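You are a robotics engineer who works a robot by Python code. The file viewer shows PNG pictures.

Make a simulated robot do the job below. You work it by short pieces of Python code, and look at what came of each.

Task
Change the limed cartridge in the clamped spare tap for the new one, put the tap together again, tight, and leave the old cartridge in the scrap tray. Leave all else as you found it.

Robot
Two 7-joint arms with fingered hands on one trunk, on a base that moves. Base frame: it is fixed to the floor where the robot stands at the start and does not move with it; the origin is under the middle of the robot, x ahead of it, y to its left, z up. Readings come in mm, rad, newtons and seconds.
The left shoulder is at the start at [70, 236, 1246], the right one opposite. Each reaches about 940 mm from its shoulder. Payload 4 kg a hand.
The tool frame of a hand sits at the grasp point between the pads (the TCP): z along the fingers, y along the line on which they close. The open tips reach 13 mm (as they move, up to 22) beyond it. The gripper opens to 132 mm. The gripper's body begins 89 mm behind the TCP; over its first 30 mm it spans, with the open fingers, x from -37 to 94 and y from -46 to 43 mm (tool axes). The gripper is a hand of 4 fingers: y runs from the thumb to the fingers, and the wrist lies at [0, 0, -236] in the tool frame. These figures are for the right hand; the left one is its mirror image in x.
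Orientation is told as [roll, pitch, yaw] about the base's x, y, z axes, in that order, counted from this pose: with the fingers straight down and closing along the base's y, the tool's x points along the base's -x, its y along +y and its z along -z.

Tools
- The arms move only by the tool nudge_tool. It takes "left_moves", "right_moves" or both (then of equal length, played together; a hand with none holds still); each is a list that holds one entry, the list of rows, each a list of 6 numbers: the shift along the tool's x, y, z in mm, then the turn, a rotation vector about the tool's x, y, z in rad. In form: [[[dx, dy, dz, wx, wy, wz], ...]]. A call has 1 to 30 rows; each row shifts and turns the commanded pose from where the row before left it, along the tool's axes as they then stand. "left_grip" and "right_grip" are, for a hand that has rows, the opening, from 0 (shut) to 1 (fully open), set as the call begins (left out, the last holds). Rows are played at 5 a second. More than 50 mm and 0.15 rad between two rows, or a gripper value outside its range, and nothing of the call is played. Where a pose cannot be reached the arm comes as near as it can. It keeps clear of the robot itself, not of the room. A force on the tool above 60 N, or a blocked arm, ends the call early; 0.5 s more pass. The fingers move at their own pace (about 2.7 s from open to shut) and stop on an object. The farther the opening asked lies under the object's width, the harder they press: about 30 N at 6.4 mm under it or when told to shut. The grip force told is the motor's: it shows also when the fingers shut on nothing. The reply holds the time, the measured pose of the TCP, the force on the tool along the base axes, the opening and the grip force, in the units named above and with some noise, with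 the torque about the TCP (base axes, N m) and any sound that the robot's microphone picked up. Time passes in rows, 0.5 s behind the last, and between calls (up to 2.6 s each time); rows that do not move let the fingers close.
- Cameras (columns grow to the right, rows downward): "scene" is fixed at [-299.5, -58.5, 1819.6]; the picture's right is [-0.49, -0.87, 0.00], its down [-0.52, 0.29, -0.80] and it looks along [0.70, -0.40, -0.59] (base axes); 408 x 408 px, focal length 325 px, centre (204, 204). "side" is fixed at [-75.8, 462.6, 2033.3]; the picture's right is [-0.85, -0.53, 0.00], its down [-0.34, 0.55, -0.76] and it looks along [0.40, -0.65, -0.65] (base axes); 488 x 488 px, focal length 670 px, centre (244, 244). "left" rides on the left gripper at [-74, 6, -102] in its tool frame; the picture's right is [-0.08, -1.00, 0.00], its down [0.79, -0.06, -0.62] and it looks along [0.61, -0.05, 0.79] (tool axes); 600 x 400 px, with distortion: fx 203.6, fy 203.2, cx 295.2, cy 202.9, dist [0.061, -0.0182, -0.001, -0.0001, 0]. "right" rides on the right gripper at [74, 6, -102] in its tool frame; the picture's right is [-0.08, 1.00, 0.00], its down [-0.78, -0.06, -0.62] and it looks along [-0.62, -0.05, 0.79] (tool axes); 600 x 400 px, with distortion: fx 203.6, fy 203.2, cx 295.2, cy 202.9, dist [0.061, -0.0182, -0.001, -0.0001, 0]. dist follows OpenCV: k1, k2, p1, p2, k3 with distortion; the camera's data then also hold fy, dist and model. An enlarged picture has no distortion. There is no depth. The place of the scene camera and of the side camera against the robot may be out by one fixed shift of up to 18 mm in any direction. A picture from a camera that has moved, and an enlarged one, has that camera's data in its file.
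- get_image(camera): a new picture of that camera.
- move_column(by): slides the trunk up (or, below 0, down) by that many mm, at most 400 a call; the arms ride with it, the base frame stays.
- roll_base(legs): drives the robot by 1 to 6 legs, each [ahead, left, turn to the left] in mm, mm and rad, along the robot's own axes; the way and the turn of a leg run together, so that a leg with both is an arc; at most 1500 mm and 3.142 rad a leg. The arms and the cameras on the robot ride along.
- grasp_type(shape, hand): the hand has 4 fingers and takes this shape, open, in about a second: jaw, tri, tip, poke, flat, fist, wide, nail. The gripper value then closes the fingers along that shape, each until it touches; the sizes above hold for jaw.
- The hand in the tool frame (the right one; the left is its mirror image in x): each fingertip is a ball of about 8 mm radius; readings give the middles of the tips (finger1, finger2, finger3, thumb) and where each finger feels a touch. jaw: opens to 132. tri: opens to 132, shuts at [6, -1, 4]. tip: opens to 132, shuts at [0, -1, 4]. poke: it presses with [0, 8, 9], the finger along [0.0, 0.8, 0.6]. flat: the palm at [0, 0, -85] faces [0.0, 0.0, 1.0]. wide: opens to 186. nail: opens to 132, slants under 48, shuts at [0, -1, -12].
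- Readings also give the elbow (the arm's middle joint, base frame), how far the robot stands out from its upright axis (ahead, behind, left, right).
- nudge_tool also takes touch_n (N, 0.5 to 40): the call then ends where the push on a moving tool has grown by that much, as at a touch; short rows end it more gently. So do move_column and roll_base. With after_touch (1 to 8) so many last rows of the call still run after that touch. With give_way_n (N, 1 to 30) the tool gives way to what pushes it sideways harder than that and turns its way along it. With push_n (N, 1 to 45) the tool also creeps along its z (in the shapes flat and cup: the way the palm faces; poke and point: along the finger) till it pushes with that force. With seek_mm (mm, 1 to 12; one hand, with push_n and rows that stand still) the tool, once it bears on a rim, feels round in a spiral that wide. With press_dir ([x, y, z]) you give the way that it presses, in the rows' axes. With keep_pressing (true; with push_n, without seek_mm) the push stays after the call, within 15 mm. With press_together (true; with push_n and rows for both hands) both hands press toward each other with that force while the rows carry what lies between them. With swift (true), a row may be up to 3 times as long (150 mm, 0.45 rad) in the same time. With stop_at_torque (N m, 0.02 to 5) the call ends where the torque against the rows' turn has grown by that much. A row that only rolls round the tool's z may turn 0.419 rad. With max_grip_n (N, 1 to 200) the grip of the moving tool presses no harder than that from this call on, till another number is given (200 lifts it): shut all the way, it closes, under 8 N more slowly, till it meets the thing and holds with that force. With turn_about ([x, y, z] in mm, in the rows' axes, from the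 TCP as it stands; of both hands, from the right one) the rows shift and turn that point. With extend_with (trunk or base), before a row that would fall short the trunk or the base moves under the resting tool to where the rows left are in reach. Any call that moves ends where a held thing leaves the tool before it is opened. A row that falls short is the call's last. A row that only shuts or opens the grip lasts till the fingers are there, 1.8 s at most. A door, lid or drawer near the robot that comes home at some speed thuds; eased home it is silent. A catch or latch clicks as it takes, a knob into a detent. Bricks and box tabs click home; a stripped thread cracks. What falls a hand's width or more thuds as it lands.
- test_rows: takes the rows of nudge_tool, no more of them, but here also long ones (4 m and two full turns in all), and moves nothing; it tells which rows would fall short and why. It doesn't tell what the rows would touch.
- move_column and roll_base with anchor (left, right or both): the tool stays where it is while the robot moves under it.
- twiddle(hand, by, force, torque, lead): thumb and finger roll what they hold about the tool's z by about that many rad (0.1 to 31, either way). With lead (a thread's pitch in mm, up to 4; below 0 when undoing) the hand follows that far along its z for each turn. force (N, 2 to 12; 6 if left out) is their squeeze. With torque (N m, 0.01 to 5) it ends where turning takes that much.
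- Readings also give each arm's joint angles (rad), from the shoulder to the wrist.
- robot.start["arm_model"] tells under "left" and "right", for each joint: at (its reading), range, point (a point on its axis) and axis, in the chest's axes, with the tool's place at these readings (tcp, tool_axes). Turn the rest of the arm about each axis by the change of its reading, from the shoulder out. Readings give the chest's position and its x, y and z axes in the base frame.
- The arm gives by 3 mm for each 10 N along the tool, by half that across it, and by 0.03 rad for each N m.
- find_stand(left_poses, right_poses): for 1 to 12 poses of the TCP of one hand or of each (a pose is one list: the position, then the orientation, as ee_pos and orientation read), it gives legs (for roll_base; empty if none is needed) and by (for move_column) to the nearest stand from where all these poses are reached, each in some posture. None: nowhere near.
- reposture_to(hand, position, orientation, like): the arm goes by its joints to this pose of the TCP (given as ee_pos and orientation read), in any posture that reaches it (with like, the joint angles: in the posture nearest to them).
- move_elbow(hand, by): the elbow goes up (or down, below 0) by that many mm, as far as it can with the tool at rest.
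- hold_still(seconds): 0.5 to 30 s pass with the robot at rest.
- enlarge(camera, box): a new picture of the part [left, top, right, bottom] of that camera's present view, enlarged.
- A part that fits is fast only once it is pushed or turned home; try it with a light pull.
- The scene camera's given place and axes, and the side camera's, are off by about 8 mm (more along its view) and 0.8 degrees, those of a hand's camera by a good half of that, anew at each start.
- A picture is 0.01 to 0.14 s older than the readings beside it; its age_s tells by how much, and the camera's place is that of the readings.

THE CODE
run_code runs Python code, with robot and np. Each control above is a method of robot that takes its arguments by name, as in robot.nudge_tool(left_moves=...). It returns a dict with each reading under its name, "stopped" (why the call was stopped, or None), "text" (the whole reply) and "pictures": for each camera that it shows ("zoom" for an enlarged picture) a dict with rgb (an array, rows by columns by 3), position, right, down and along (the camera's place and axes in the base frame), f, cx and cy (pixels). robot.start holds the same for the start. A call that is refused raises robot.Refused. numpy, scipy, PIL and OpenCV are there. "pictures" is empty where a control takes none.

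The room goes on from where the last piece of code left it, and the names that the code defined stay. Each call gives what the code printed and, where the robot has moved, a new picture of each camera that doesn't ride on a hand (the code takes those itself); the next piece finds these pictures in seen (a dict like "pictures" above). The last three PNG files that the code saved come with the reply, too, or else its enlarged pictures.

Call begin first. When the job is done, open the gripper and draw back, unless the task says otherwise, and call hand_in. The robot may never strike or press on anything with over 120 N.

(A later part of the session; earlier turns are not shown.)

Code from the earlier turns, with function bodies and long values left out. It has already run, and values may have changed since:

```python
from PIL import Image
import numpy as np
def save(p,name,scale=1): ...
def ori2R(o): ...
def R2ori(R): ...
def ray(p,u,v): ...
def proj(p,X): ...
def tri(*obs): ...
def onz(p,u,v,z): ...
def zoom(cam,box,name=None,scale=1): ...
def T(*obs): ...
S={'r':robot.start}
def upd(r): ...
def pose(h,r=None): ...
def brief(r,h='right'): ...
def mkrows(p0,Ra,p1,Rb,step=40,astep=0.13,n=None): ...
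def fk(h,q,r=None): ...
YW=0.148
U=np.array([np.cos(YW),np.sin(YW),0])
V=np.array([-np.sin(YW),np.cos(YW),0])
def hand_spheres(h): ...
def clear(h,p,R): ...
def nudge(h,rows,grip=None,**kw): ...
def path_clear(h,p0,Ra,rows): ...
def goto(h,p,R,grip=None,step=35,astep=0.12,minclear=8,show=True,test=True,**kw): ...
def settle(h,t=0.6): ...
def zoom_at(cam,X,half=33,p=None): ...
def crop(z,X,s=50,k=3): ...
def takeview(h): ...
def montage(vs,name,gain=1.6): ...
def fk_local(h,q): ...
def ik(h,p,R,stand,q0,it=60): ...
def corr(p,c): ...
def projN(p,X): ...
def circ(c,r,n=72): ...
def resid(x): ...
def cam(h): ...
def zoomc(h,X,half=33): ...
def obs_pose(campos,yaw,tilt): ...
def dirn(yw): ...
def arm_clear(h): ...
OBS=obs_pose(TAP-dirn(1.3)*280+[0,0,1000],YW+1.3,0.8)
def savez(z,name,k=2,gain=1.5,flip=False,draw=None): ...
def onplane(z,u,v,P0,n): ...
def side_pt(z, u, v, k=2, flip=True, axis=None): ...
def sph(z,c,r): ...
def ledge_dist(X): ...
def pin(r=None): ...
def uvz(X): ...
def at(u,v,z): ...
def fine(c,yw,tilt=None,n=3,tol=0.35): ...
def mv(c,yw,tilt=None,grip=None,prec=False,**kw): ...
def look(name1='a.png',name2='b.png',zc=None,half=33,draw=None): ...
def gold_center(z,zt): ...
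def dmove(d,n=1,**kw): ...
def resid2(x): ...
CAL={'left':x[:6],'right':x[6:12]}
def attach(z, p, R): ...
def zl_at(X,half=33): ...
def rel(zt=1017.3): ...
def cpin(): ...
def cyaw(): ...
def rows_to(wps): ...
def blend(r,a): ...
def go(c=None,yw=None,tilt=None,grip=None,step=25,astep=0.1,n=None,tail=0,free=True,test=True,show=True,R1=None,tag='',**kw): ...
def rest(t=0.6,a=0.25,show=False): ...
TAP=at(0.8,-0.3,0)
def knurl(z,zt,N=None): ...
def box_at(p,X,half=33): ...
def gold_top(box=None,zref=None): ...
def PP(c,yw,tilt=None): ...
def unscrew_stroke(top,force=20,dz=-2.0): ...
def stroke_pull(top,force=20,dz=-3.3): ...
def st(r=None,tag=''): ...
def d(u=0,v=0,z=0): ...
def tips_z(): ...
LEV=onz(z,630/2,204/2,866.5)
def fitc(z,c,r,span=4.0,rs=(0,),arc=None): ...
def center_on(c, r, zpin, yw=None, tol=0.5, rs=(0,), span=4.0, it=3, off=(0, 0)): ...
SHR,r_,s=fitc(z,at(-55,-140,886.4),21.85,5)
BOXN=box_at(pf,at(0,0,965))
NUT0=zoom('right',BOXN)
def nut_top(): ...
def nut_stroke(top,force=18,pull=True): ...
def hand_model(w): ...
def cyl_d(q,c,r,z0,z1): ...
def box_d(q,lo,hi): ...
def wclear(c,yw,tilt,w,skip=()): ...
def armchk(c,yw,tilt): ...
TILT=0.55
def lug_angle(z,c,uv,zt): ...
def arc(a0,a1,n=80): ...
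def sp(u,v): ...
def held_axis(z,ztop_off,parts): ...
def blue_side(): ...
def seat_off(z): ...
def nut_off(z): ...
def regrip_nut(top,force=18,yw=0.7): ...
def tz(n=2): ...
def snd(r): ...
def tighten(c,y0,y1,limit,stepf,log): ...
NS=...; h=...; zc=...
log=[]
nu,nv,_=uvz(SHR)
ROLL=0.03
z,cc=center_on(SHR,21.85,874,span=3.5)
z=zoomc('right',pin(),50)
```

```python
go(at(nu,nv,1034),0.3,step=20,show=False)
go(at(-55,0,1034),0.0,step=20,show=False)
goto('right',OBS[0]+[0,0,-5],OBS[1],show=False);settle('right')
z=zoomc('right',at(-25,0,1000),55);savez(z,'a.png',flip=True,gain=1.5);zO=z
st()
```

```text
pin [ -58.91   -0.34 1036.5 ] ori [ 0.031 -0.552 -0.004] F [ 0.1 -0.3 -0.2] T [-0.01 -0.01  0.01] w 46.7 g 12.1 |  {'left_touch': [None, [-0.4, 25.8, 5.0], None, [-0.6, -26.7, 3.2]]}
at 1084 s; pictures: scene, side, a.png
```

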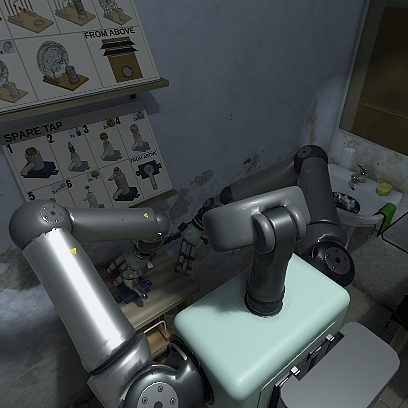

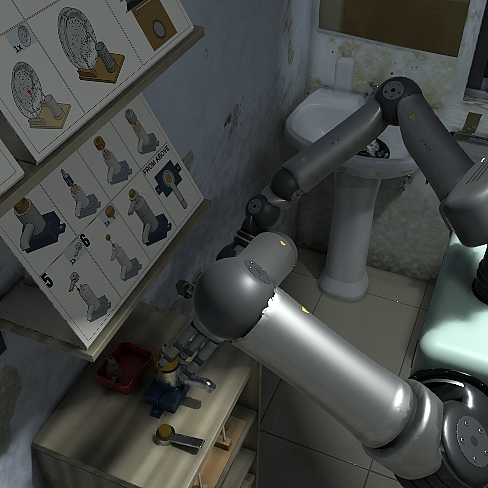

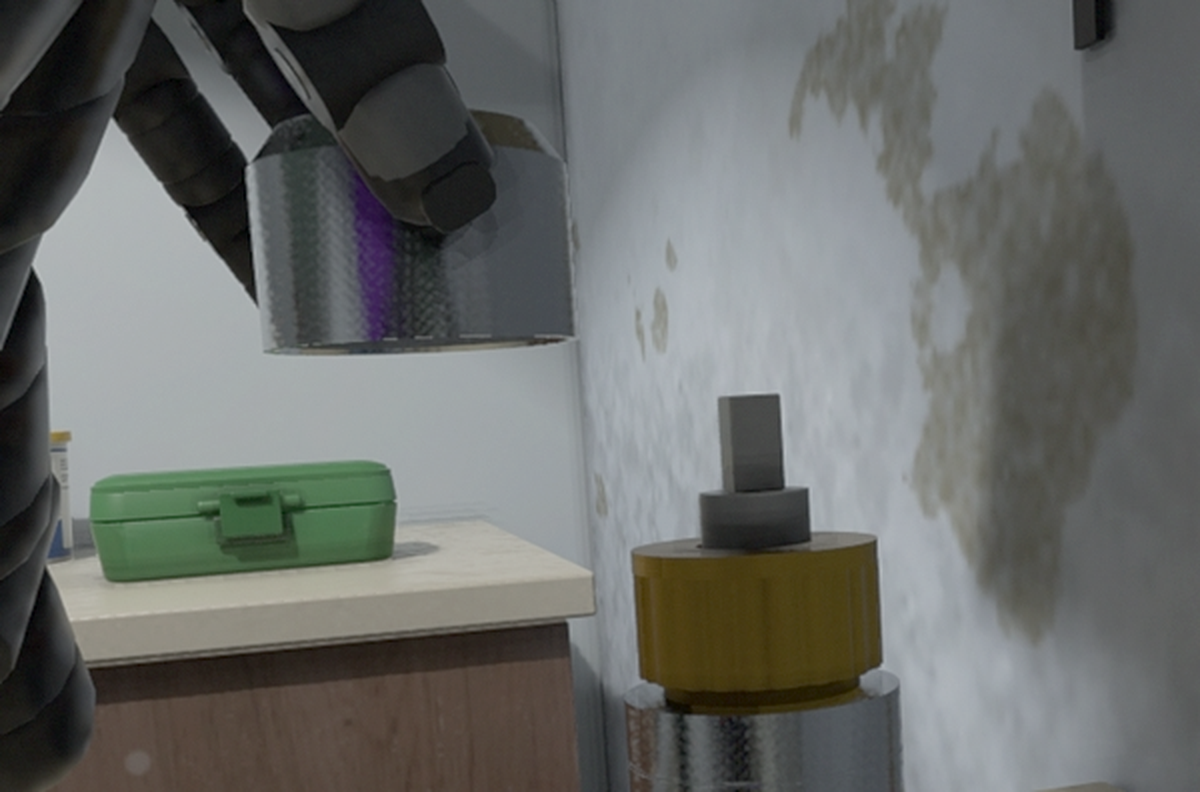

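```python
rest(0.6,0.8);go(at(0,0,1034),0.0,step=15,show=False);rest(0.6,0.4,show=True)
SDZ=11.0
def shr_off(z):
    c1,_,s1=fitc(z,pin()+[0,0,SDZ],11.7,2.7,rs=(-0.2,0,0.2));c2,_,s2=fitc(z,at(0,0,980),10.5,3.0)
    return (uvz(c2)-uvz(c1))[:2],c1,c2
r=go(at(0,0,1002),step=4,touch_n=3);rest(0.6,0)
for i in range(3):
    z=zl_at(pin(),40);e,c1,c2=shr_off(z);print('off',e,uvz(pin()))
    if np.hypot(*e)<0.5 or i==2: break
    go(d(0.85*e[0],0.85*e[1],0),tail=1,show=False);rest(0.6,0)
savez(z,'a.png',gain=2.2,draw=[(circ(c1,11.7),(255,0,0)),(circ(c2,10.5),(0,255,0))])
z=zoomc('right',at(0,0,975),40);savez(z,'b.png',flip=True,gain=1.6);zO=z
```

```text
rest pin [   2.14    1.58 1034.7 ] ori [ 0.031 -0.552 -0.004] F [ 0.1 -0.2 -0.1] T [0.01 0.02 0.04] w 46.7 g 11.7 |  {'left_touch': [None, [0.0, 26.5, 5.0], None, [0.2, -27.6, 4.7]]}
 pin [   2.3     0.65 1001.9 ] ori [ 0.033 -0.552 -0.004] F [ 0.4 -0.6 -0.2] T [ 0.03  0.03 -0.02] w 46.7 g 12.2 |  {'left_touch': [None, [-0.2, 26.4, 5.3], None, [0.2, -27.0, 3.1]]}
off [-1.31 -0.79] [   2.36    0.33 1002.  ]
off [-0.31 -0.13] [  -0.34    0.53 1001.9 ]
at 1090 s; pictures: scene, side, a.png, b.png
```

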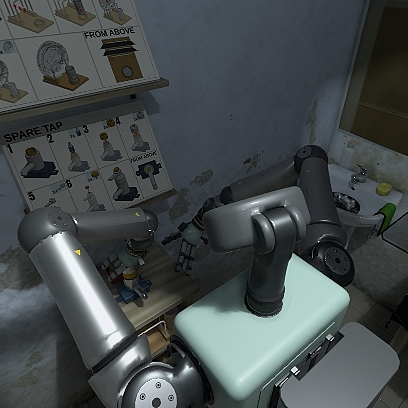

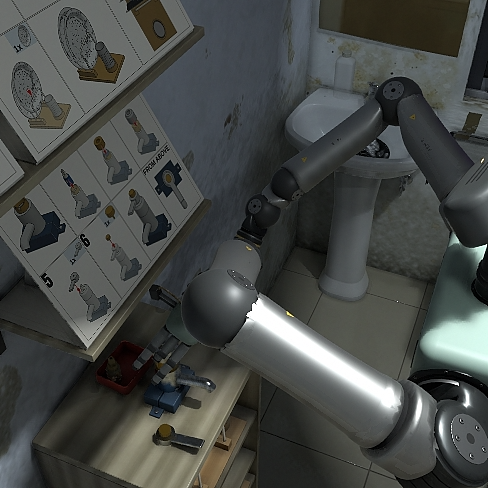

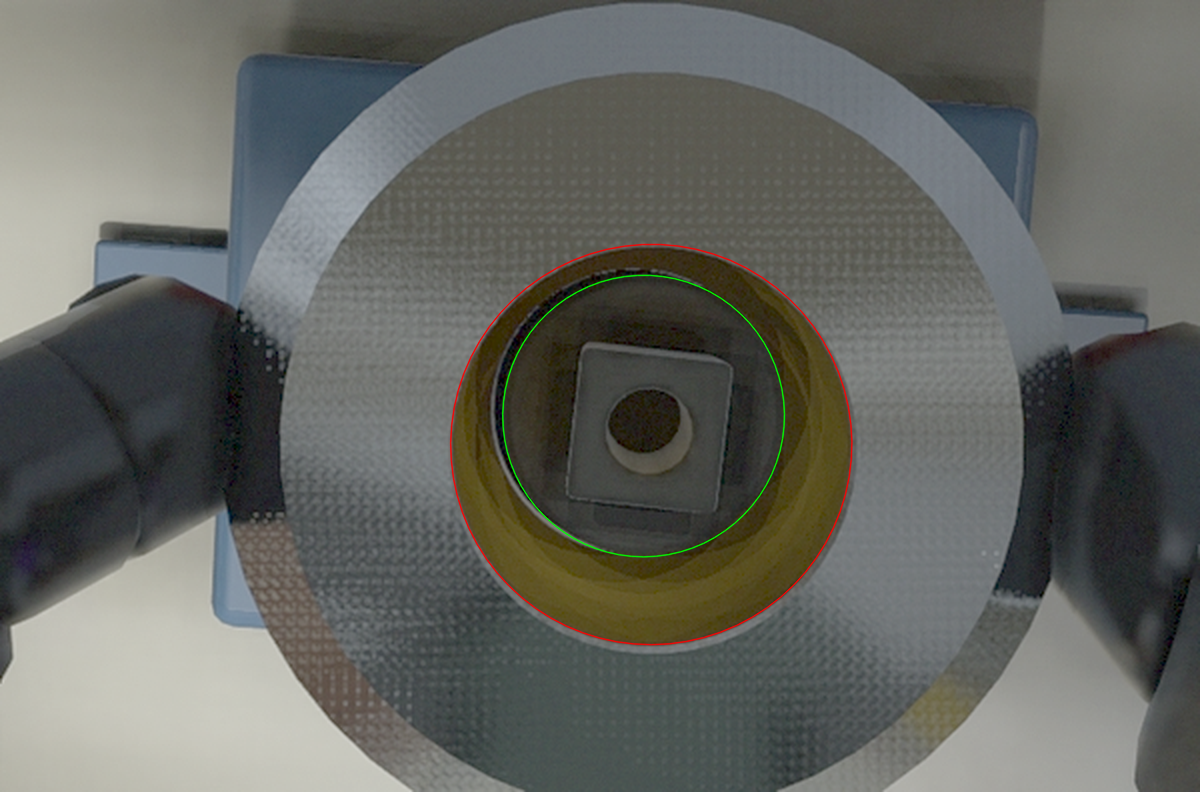

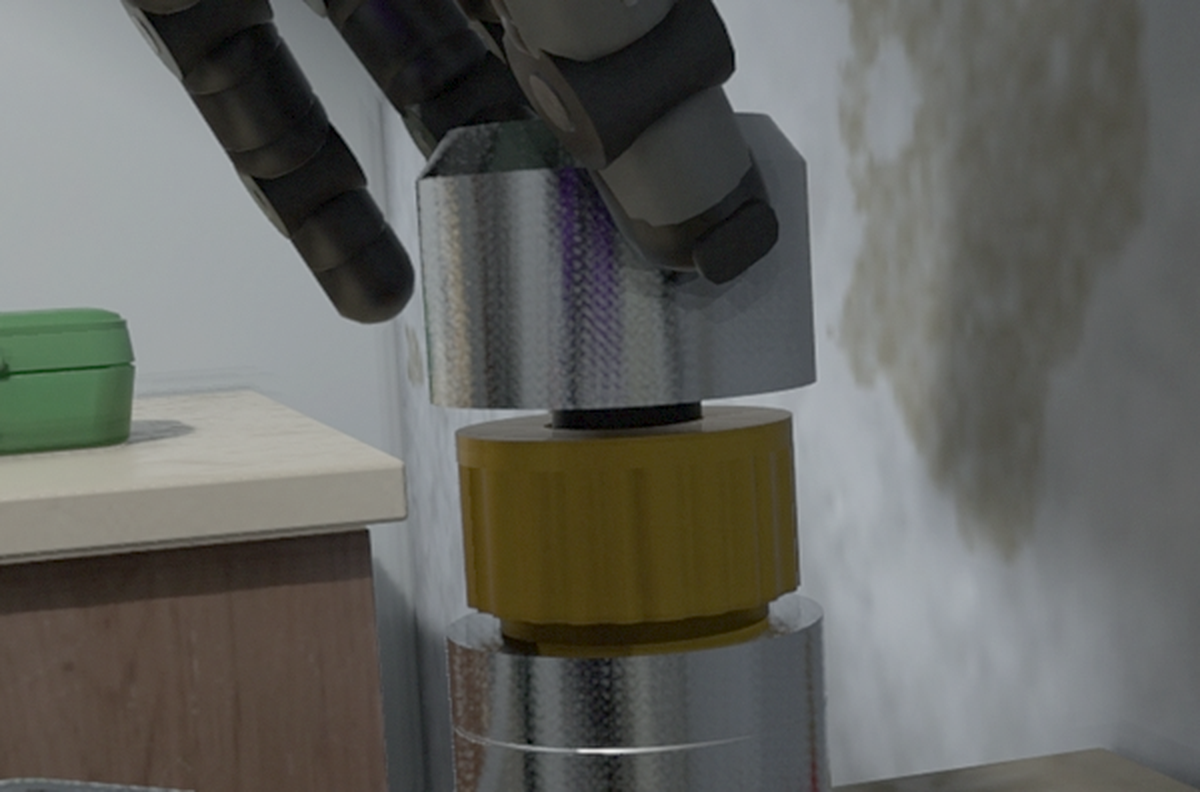

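```python
r=go(d(0,0,-18),n=12,touch_n=3,tail=1)
if not r['stopped']: r=go(d(0,0,-19),n=19,touch_n=3,tail=1)
rest(0.6,0,show=True)
z=zoomc('right',at(0,0,965),40);savez(z,'a.png',flip=True,gain=1.6);zO=z
z=zl_at(pin(),45);savez(z,'b.png',gain=2)
```

```text
pin [  0.07  -0.74 982.7 ] ori [ 0.031 -0.552 -0.004] F [-0.6  1.3 -0.5] T [0.   0.03 0.03] w 46.6 g 12.1 |  {'left_touch': [None, [0.5, 25.8, 5.5], None, [-0.2, -27.0, 4.4]]}
 pin [ -1.2    0.86 968.4 ] ori [ 0.031 -0.552 -0.004] F [ 0.9 -0.6  0.5] T [-0.02 -0.05  0.  ] w 46.6 g 12.3 | stopped in row 16 (left hand): the force on the tool changed by as much as was asked; the  {'left_touch': [None, [0.2, 25.5, 5.1], None, [-0.4, -27.8, 4.2]]}
rest pin [ -1.2    0.86 968.4 ] ori [ 0.031 -0.552 -0.004] F [ 1.1 -0.9  0.8] T [-0.04 -0.05  0.02] w 46.6 g 11.8 |  {'left_touch': [None, [0.2, 25.9, 4.7], None, [-0.5, -26.8, 4.4]]}
at 1097 s; pictures: scene, side, a.png, b.png
```

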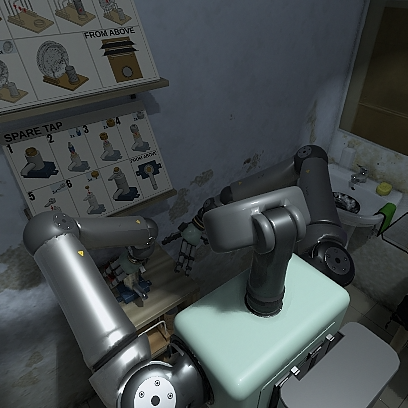

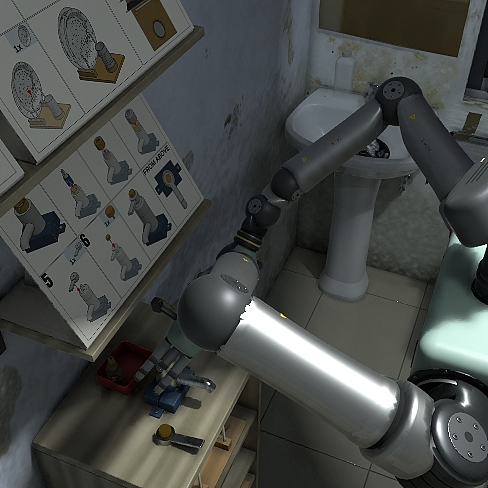

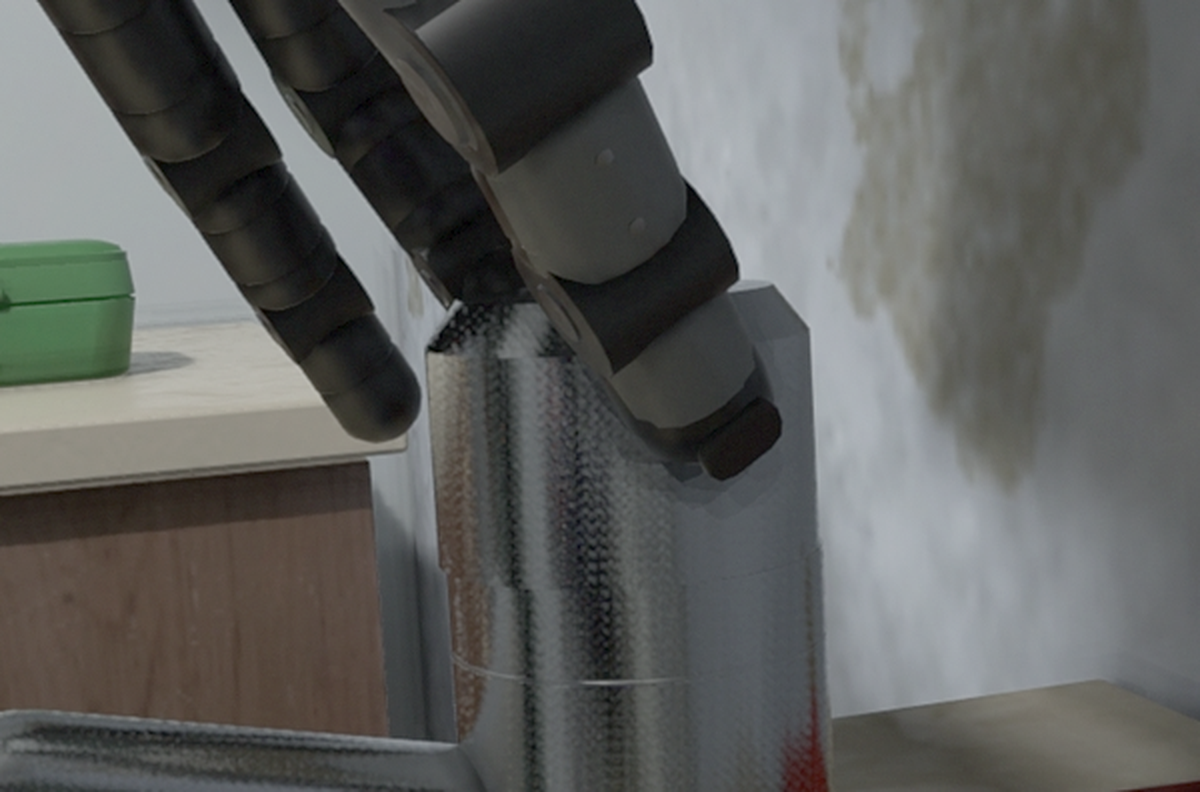

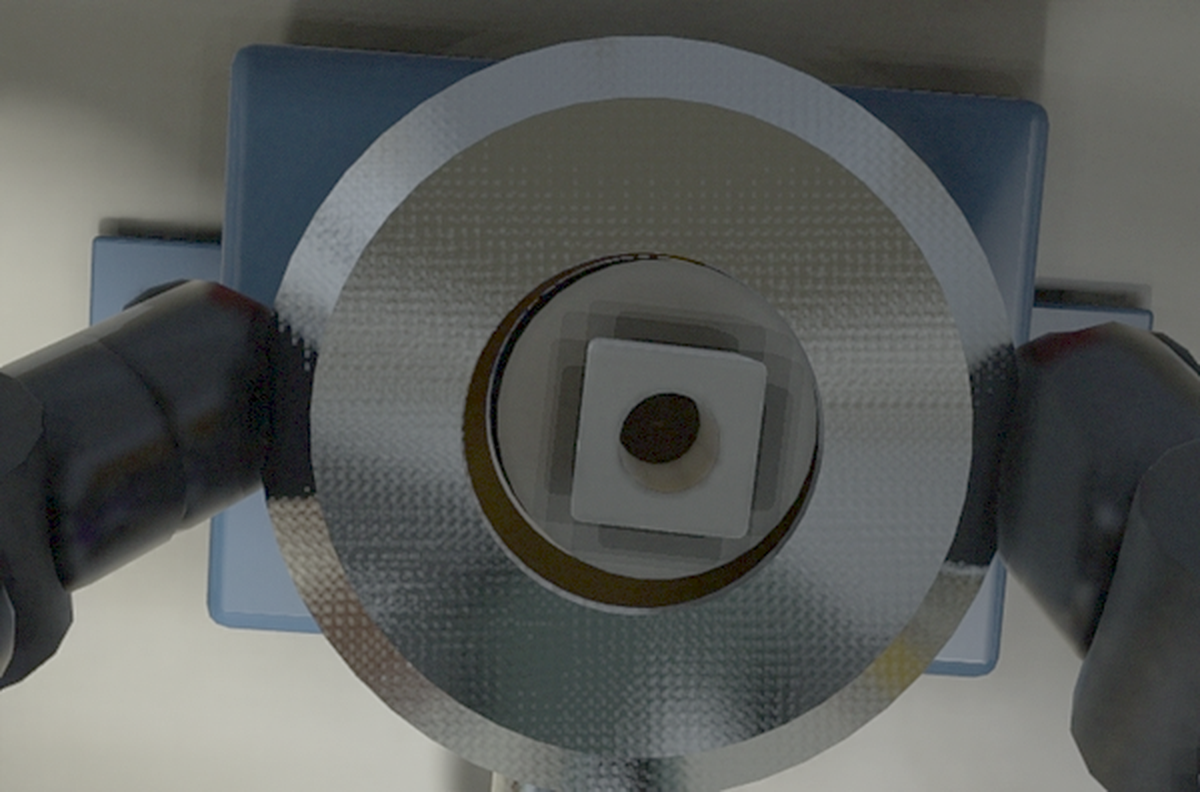

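```python
def shr_vs_nut(z):
    c1,_,_=fitc(z,at(0,0,980),21.85,3);return c1
go(d(1.2,-0.9,0),n=2,tail=2)
go(d(0,0,-2.5),n=3,tail=2)
go(d(0,0,1.5),n=1,tail=1,show=False)
go(grip=0.45,tail=3,show=False);go(grip=0.53,tail=3)
go(d(0,0,52),step=10,show=False);go(at(-10,0,1022),0.0,show=False);rest(0.6,0.5,show=True)
z=zoomc('right',at(0,0,965),40);savez(z,'a.png',flip=True,gain=1.6);zO=z
z=zl_at(at(0,0,985));savez(z,'b.png',gain=2);zst=z
```

```text
pin [  1.66  -0.98 969.3 ] ori [ 0.031 -0.552 -0.004] F [ 0.  -0.3 -0.2] T [ 0.01  0.01 -0.01] w 46.6 g 12.4 |  {'left_touch': [None, [-0.1, 26.2, 4.5], None, [0.7, -26.7, 3.8]]}
 pin [  2.08  -0.94 968.81] ori [ 0.032 -0.556 -0.005] F [-1.3  0.5  3.5] T [-0.02  0.03  0.01] w 46.6 g 11.5 |  {'left_touch': [None, [-0.2, 26.0, 5.5], None, [0.1, -26.1, 3.9]]}
 pin [  1.92  -0.61 969.11] ori [ 0.032 -0.554 -0.006] F [-0.3 -0.   0.2] T [ 0.03 -0.   -0.02] w 69.3 g 0.0 |  
rest pin [ -10.22   -0.52 1022.39] ori [ 0.029 -0.549  0.003] F [-0.1  0.2  0.5] T [0.   0.01 0.01] w 69.3 g 0.0 |
at 1106 s; pictures: scene, side, a.png, b.png
```

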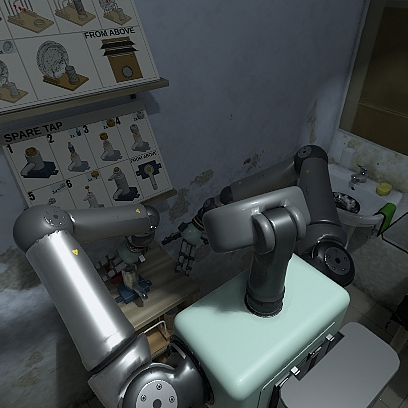

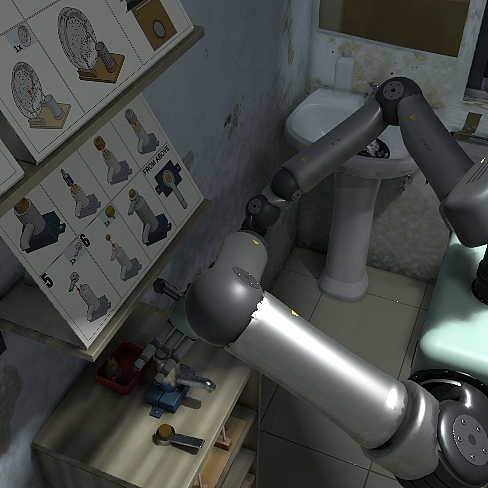

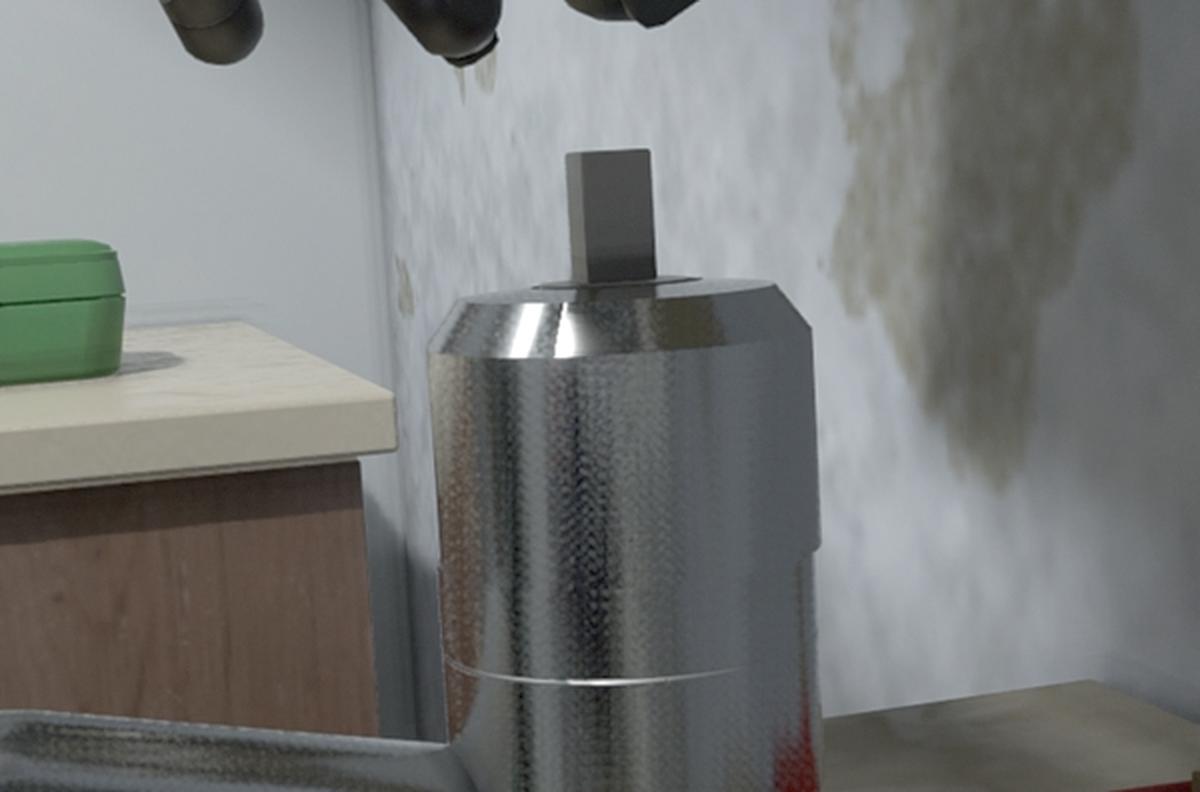

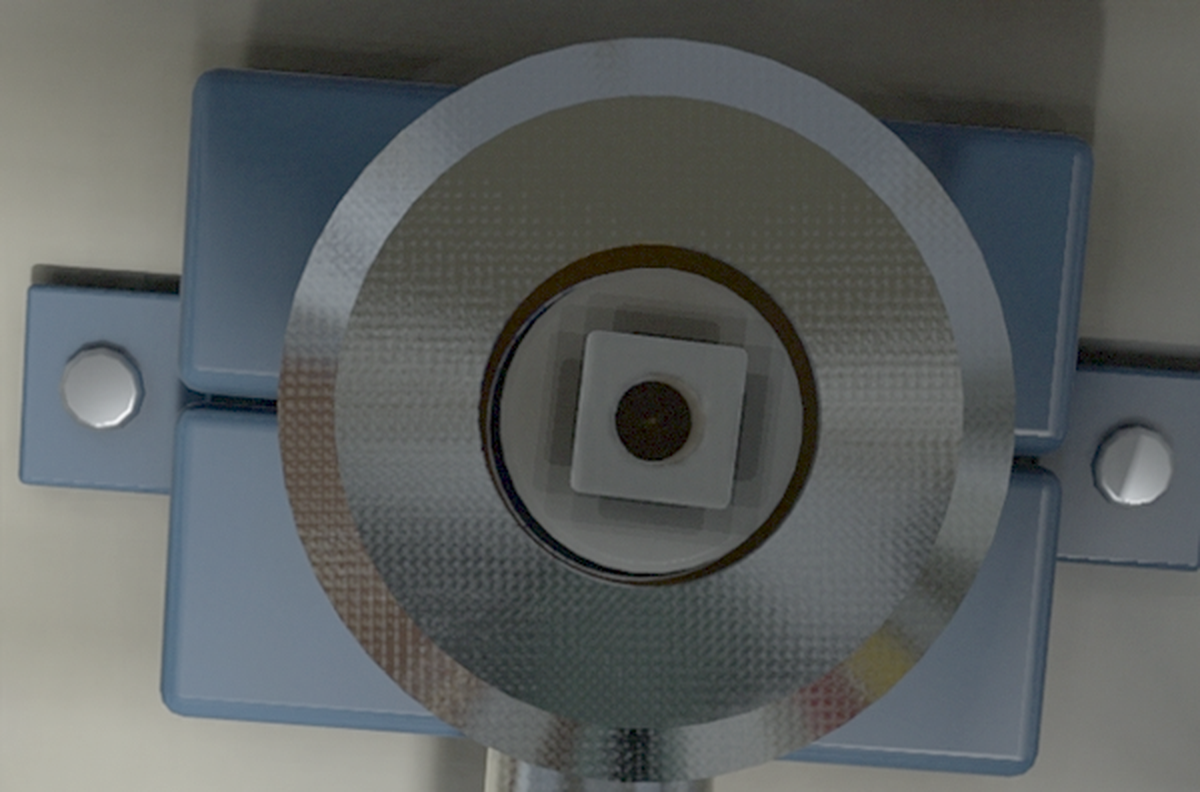

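```python
print(LEV, uvz(LEV) if len(LEV)==3 else None, TAP, TILT, ROLL)
st()
```

```text
[ 457.322 -112.141  866.5  ] [-45.74 104.93 866.5 ] [ 518.035 -209.179    0.   ] 0.55 0.03
 pin [ -10.22   -0.52 1022.39] ori [ 0.029 -0.549  0.003] F [-0.1  0.2  0.5] T [0.   0.01 0.01] w 69.3 g 0.0 |
at 1106 s; pictures: none, as the robot has not moved
```

```python
pf=robot.get_image(camera='right')['pictures']['right']; BOXS=box_at(pf,at(0,0,1010)); ZS=corr(zoom('right',BOXS),CAL['right'])
savez(ZS,'a.png',flip=True,draw=[([at(0,0,998.3)],(255,0,0)),([at(0,0,986)],(0,255,0))])
pl=robot.get_image(camera='left')['pictures']['left'];Image.fromarray(pl['rgb']).resize((1200,800)).save('b.png')
ps=robot.get_image(camera='side')['pictures']['side'];Image.fromarray(ps['rgb']).resize((976,976)).save('c.png')
```

```text
at 1106 s; pictures: a.png, b.png, c.png
```

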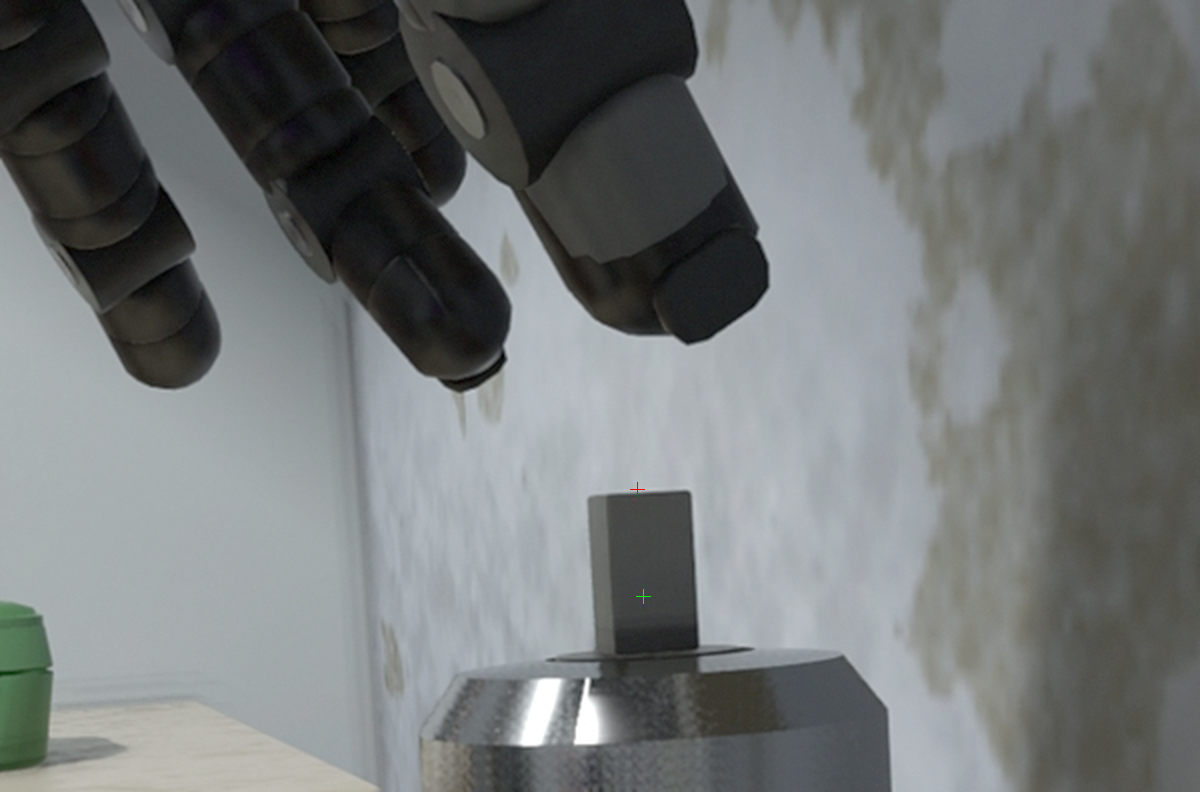

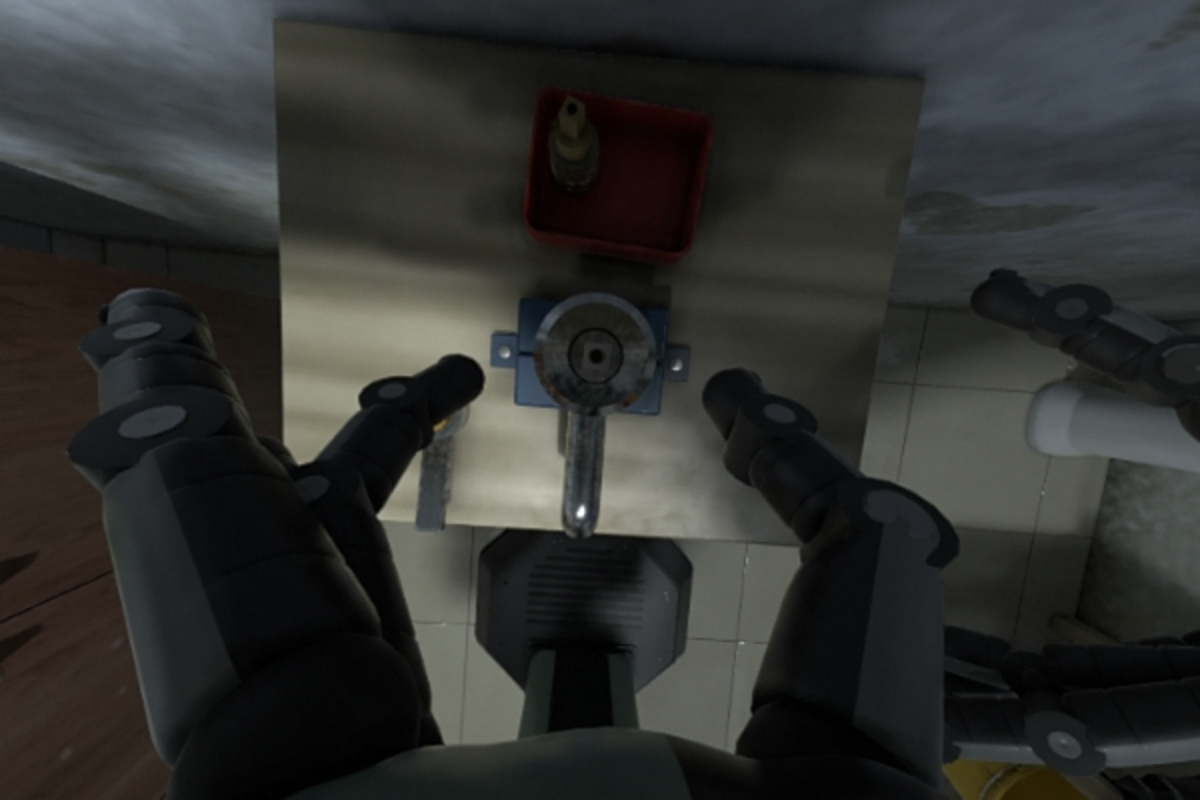

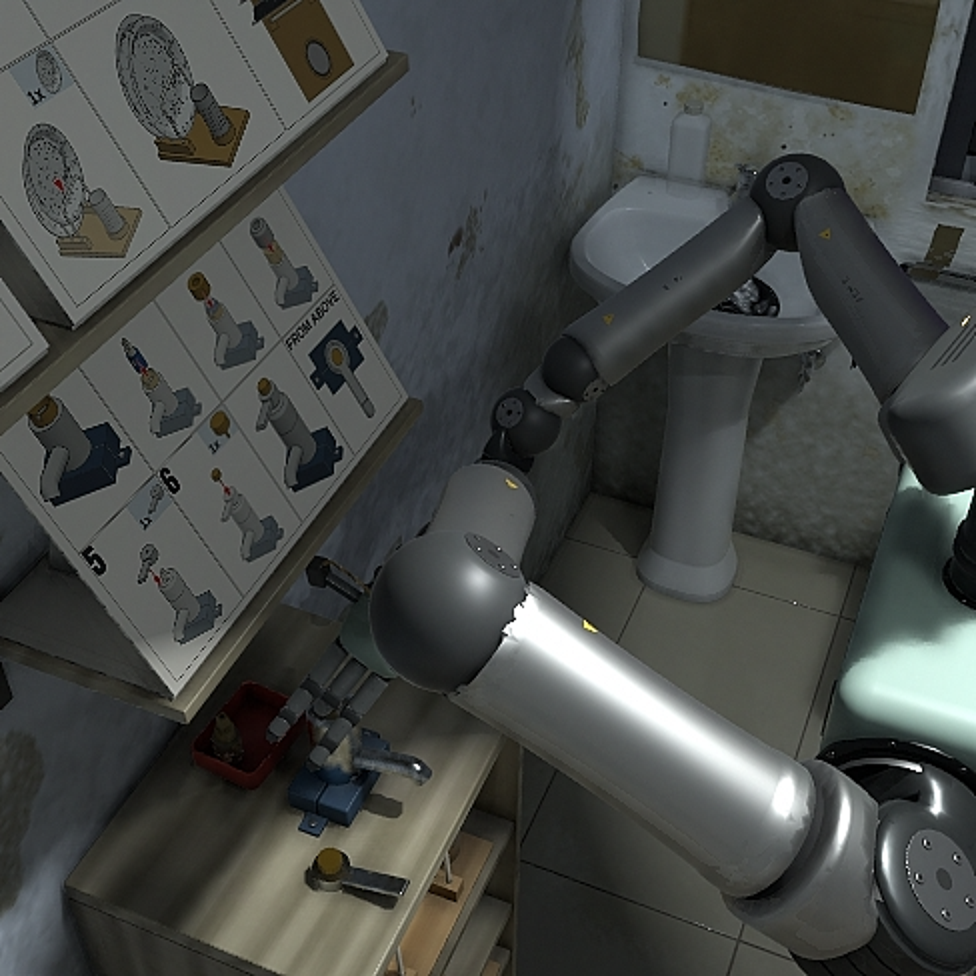

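```python
TILT=0.5;ROLL=0.03
go(at(0,0,1024),0,tail=2);rest(0.6,0.2)
z=zl_at(at(0,0,998.3),25)
cc,rr,s=fitc(z,at(0,0,998.3),2.1,2.5,(-0.2,0,0.2));print(uvz(cc),rr,s,uvz(pin()))
sq=[cc+a*5*U+b*5*V for a,b in[(1,1),(1,-1),(-1,-1),(-1,1),(1,1)]]
savez(z,'a.png',gain=2,draw=[(sq,(255,0,0)),(circ(cc,rr),(0,255,0))]);STEM=cc.copy()
go(at(-45.7,104.9,1024),0,grip=0.40)
go(at(-45.7,104.9,900),0,tail=2);rest(0.6,0.25,True)
z=zl_at(LEV,45);cc,rr,s=fitc(z,LEV,19,4,(0,));print(uvz(cc),rr,s)
savez(z,'b.png',gain=2,draw=[(circ(cc,rr),(0,255,0)),([cc,cc-80*U],(255,0,0))])
```

```text
pin [  -0.72   -0.44 1025.97] ori [ 0.03  -0.495  0.003] F [-0.4  0.2 -0.3] T [-0.01 -0.02 -0.02] w 69.3 g 0.0 |  
[  0.54  -1.09 998.3 ] 2.1 0.08 [  -0.51   -0.48 1025.87]
 pin [ -46.81  104.7  1026.17] ori [ 0.03  -0.498  0.001] F [ 0.3 -0.3  0. ] T [ 0.01 -0.01 -0.01] w 52.0 g 0.0 |  
 pin [-44.14 103.59 900.57] ori [ 0.03  -0.498  0.001] F [ 0.1 -0.2  0.1] T [0.06 0.   0.  ] w 52.6 g 0.0 |  
rest pin [-44.05 103.58 900.67] ori [ 0.03  -0.498  0.001] F [-0.2  0.1 -0.2] T [-0.   -0.02  0.01] w 52.6 g 0.0 |  
[-45.94 104.96 866.5 ] 19 0.074
at 1111 s; pictures: scene, side, a.png, b.png
```

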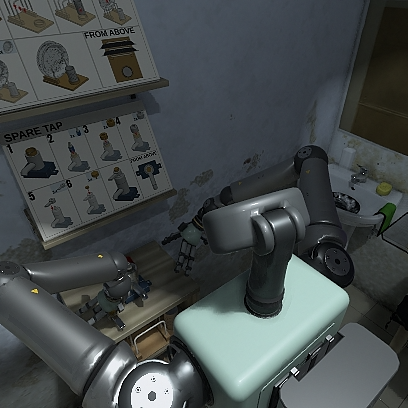

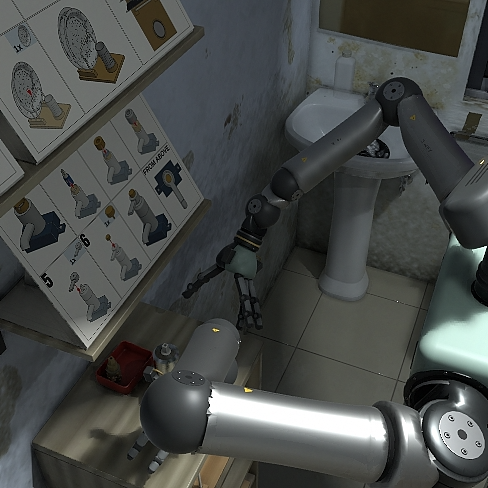

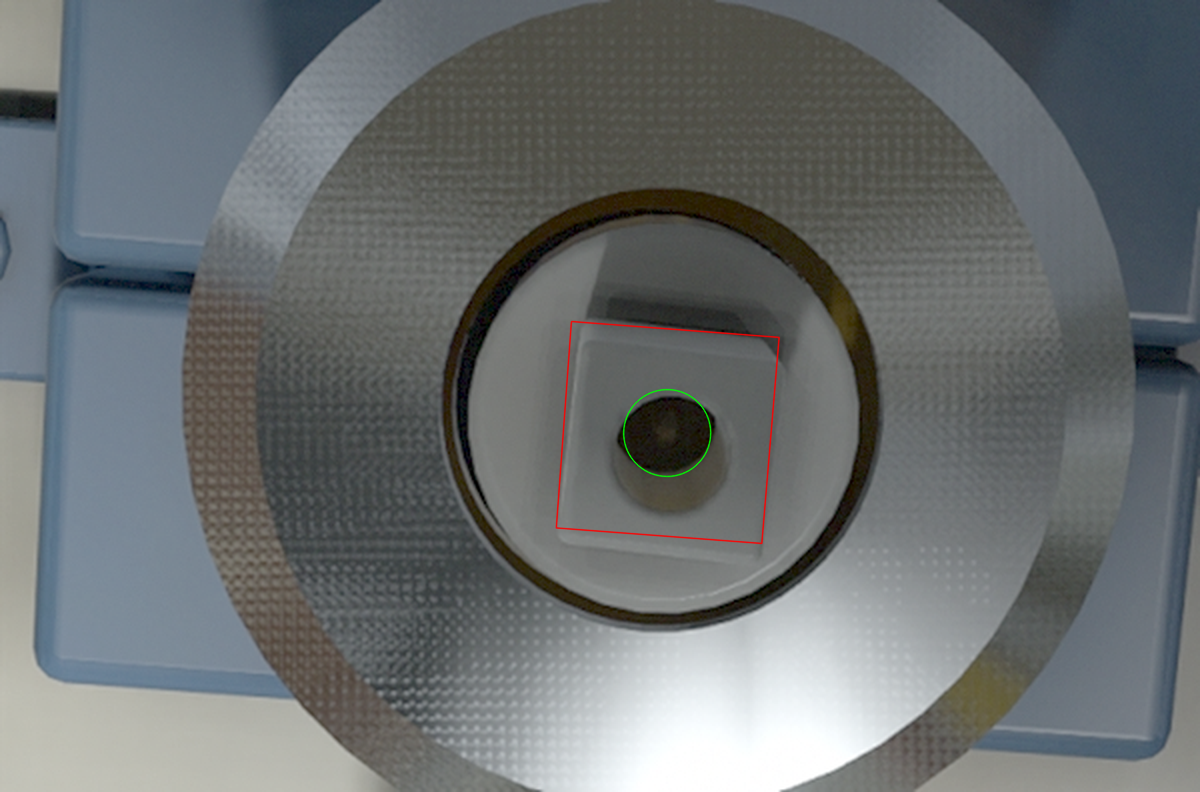

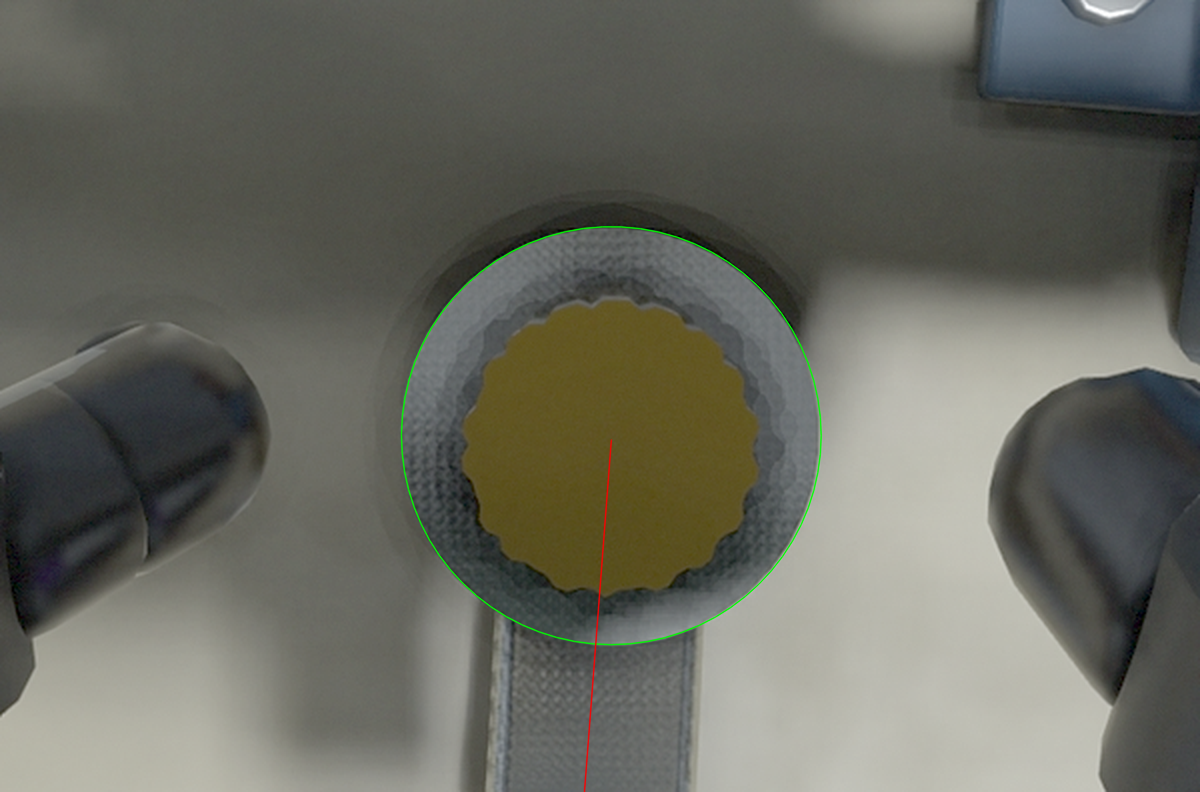

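```python
STEM=at(-0.5,-1.2,998.3)
LEV=at(-45.9,104.95,866.5)
go(at(-45.9,104.95,880),0.035,grip=0.37,tail=2,touch_n=5)
z,cc=center_on(LEV,19,880,span=2.5)
go(d(z=-10),tail=1,touch_n=4,step=5)
z,cc=center_on(LEV,19,870,span=2.5)
go(d(z=863.3-pin()[2]),tail=2,touch_n=3,step=2);rest(0.6,0,True)
z=zl_at(LEV,45);cc,rr,s=fitc(z,LEV,19,2.5,(0,));print(uvz(cc),rr,s,uvz(pin()))
savez(z,'b.png',gain=2,draw=[(circ(cc,rr),(0,255,0)),([cc,cc-80*U],(255,0,0)),([pin()],(255,0,0))])
savez(zoom_at('side',LEV,70),'c.png')
```

```text
pin [-46.18 101.54 882.58] ori [ 0.026 -0.5    0.039] F [0.  0.3 0.3] T [-0.   -0.01 -0.01] w 48.6 g 0.1 |  
   centre off [-0.93  2.08] r 19 score 0.076 pin [-45.85 101.69 882.58]
   centre off [ 0.23 -0.32] r 19 score 0.075 pin [-46.23 104.58 881.58]
 pin [-45.33 107.88 871.28] ori [ 0.026 -0.5    0.04 ] F [ 0.1  0.7 -0.1] T [-0.02 -0.02  0.  ] w 48.6 g 0.1 |  
   centre off [ 0.25 -2.85] r 19 score 0.077 pin [-45.67 107.63 871.48]
   centre off [-0.21  0.15] r 19 score 0.078 pin [-46.69 105.56 872.38]
 pin [-45.76 105.01 861.58] ori [ 0.026 -0.5    0.039] F [ 0.3  0.1 -0. ] T [-0.05  0.01  0.03] w 48.6 g 0.1 |  
rest pin [-45.66 105.   861.68] ori [ 0.026 -0.5    0.039] F [-0.1 -0.4  0.1] T [0.01 0.03 0.02] w 48.6 g 0.0 |  
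[-46.21 104.9  866.5 ] 19 0.079 [-45.66 105.   861.68]
at 1119 s; pictures: scene, side, b.png, c.png
```

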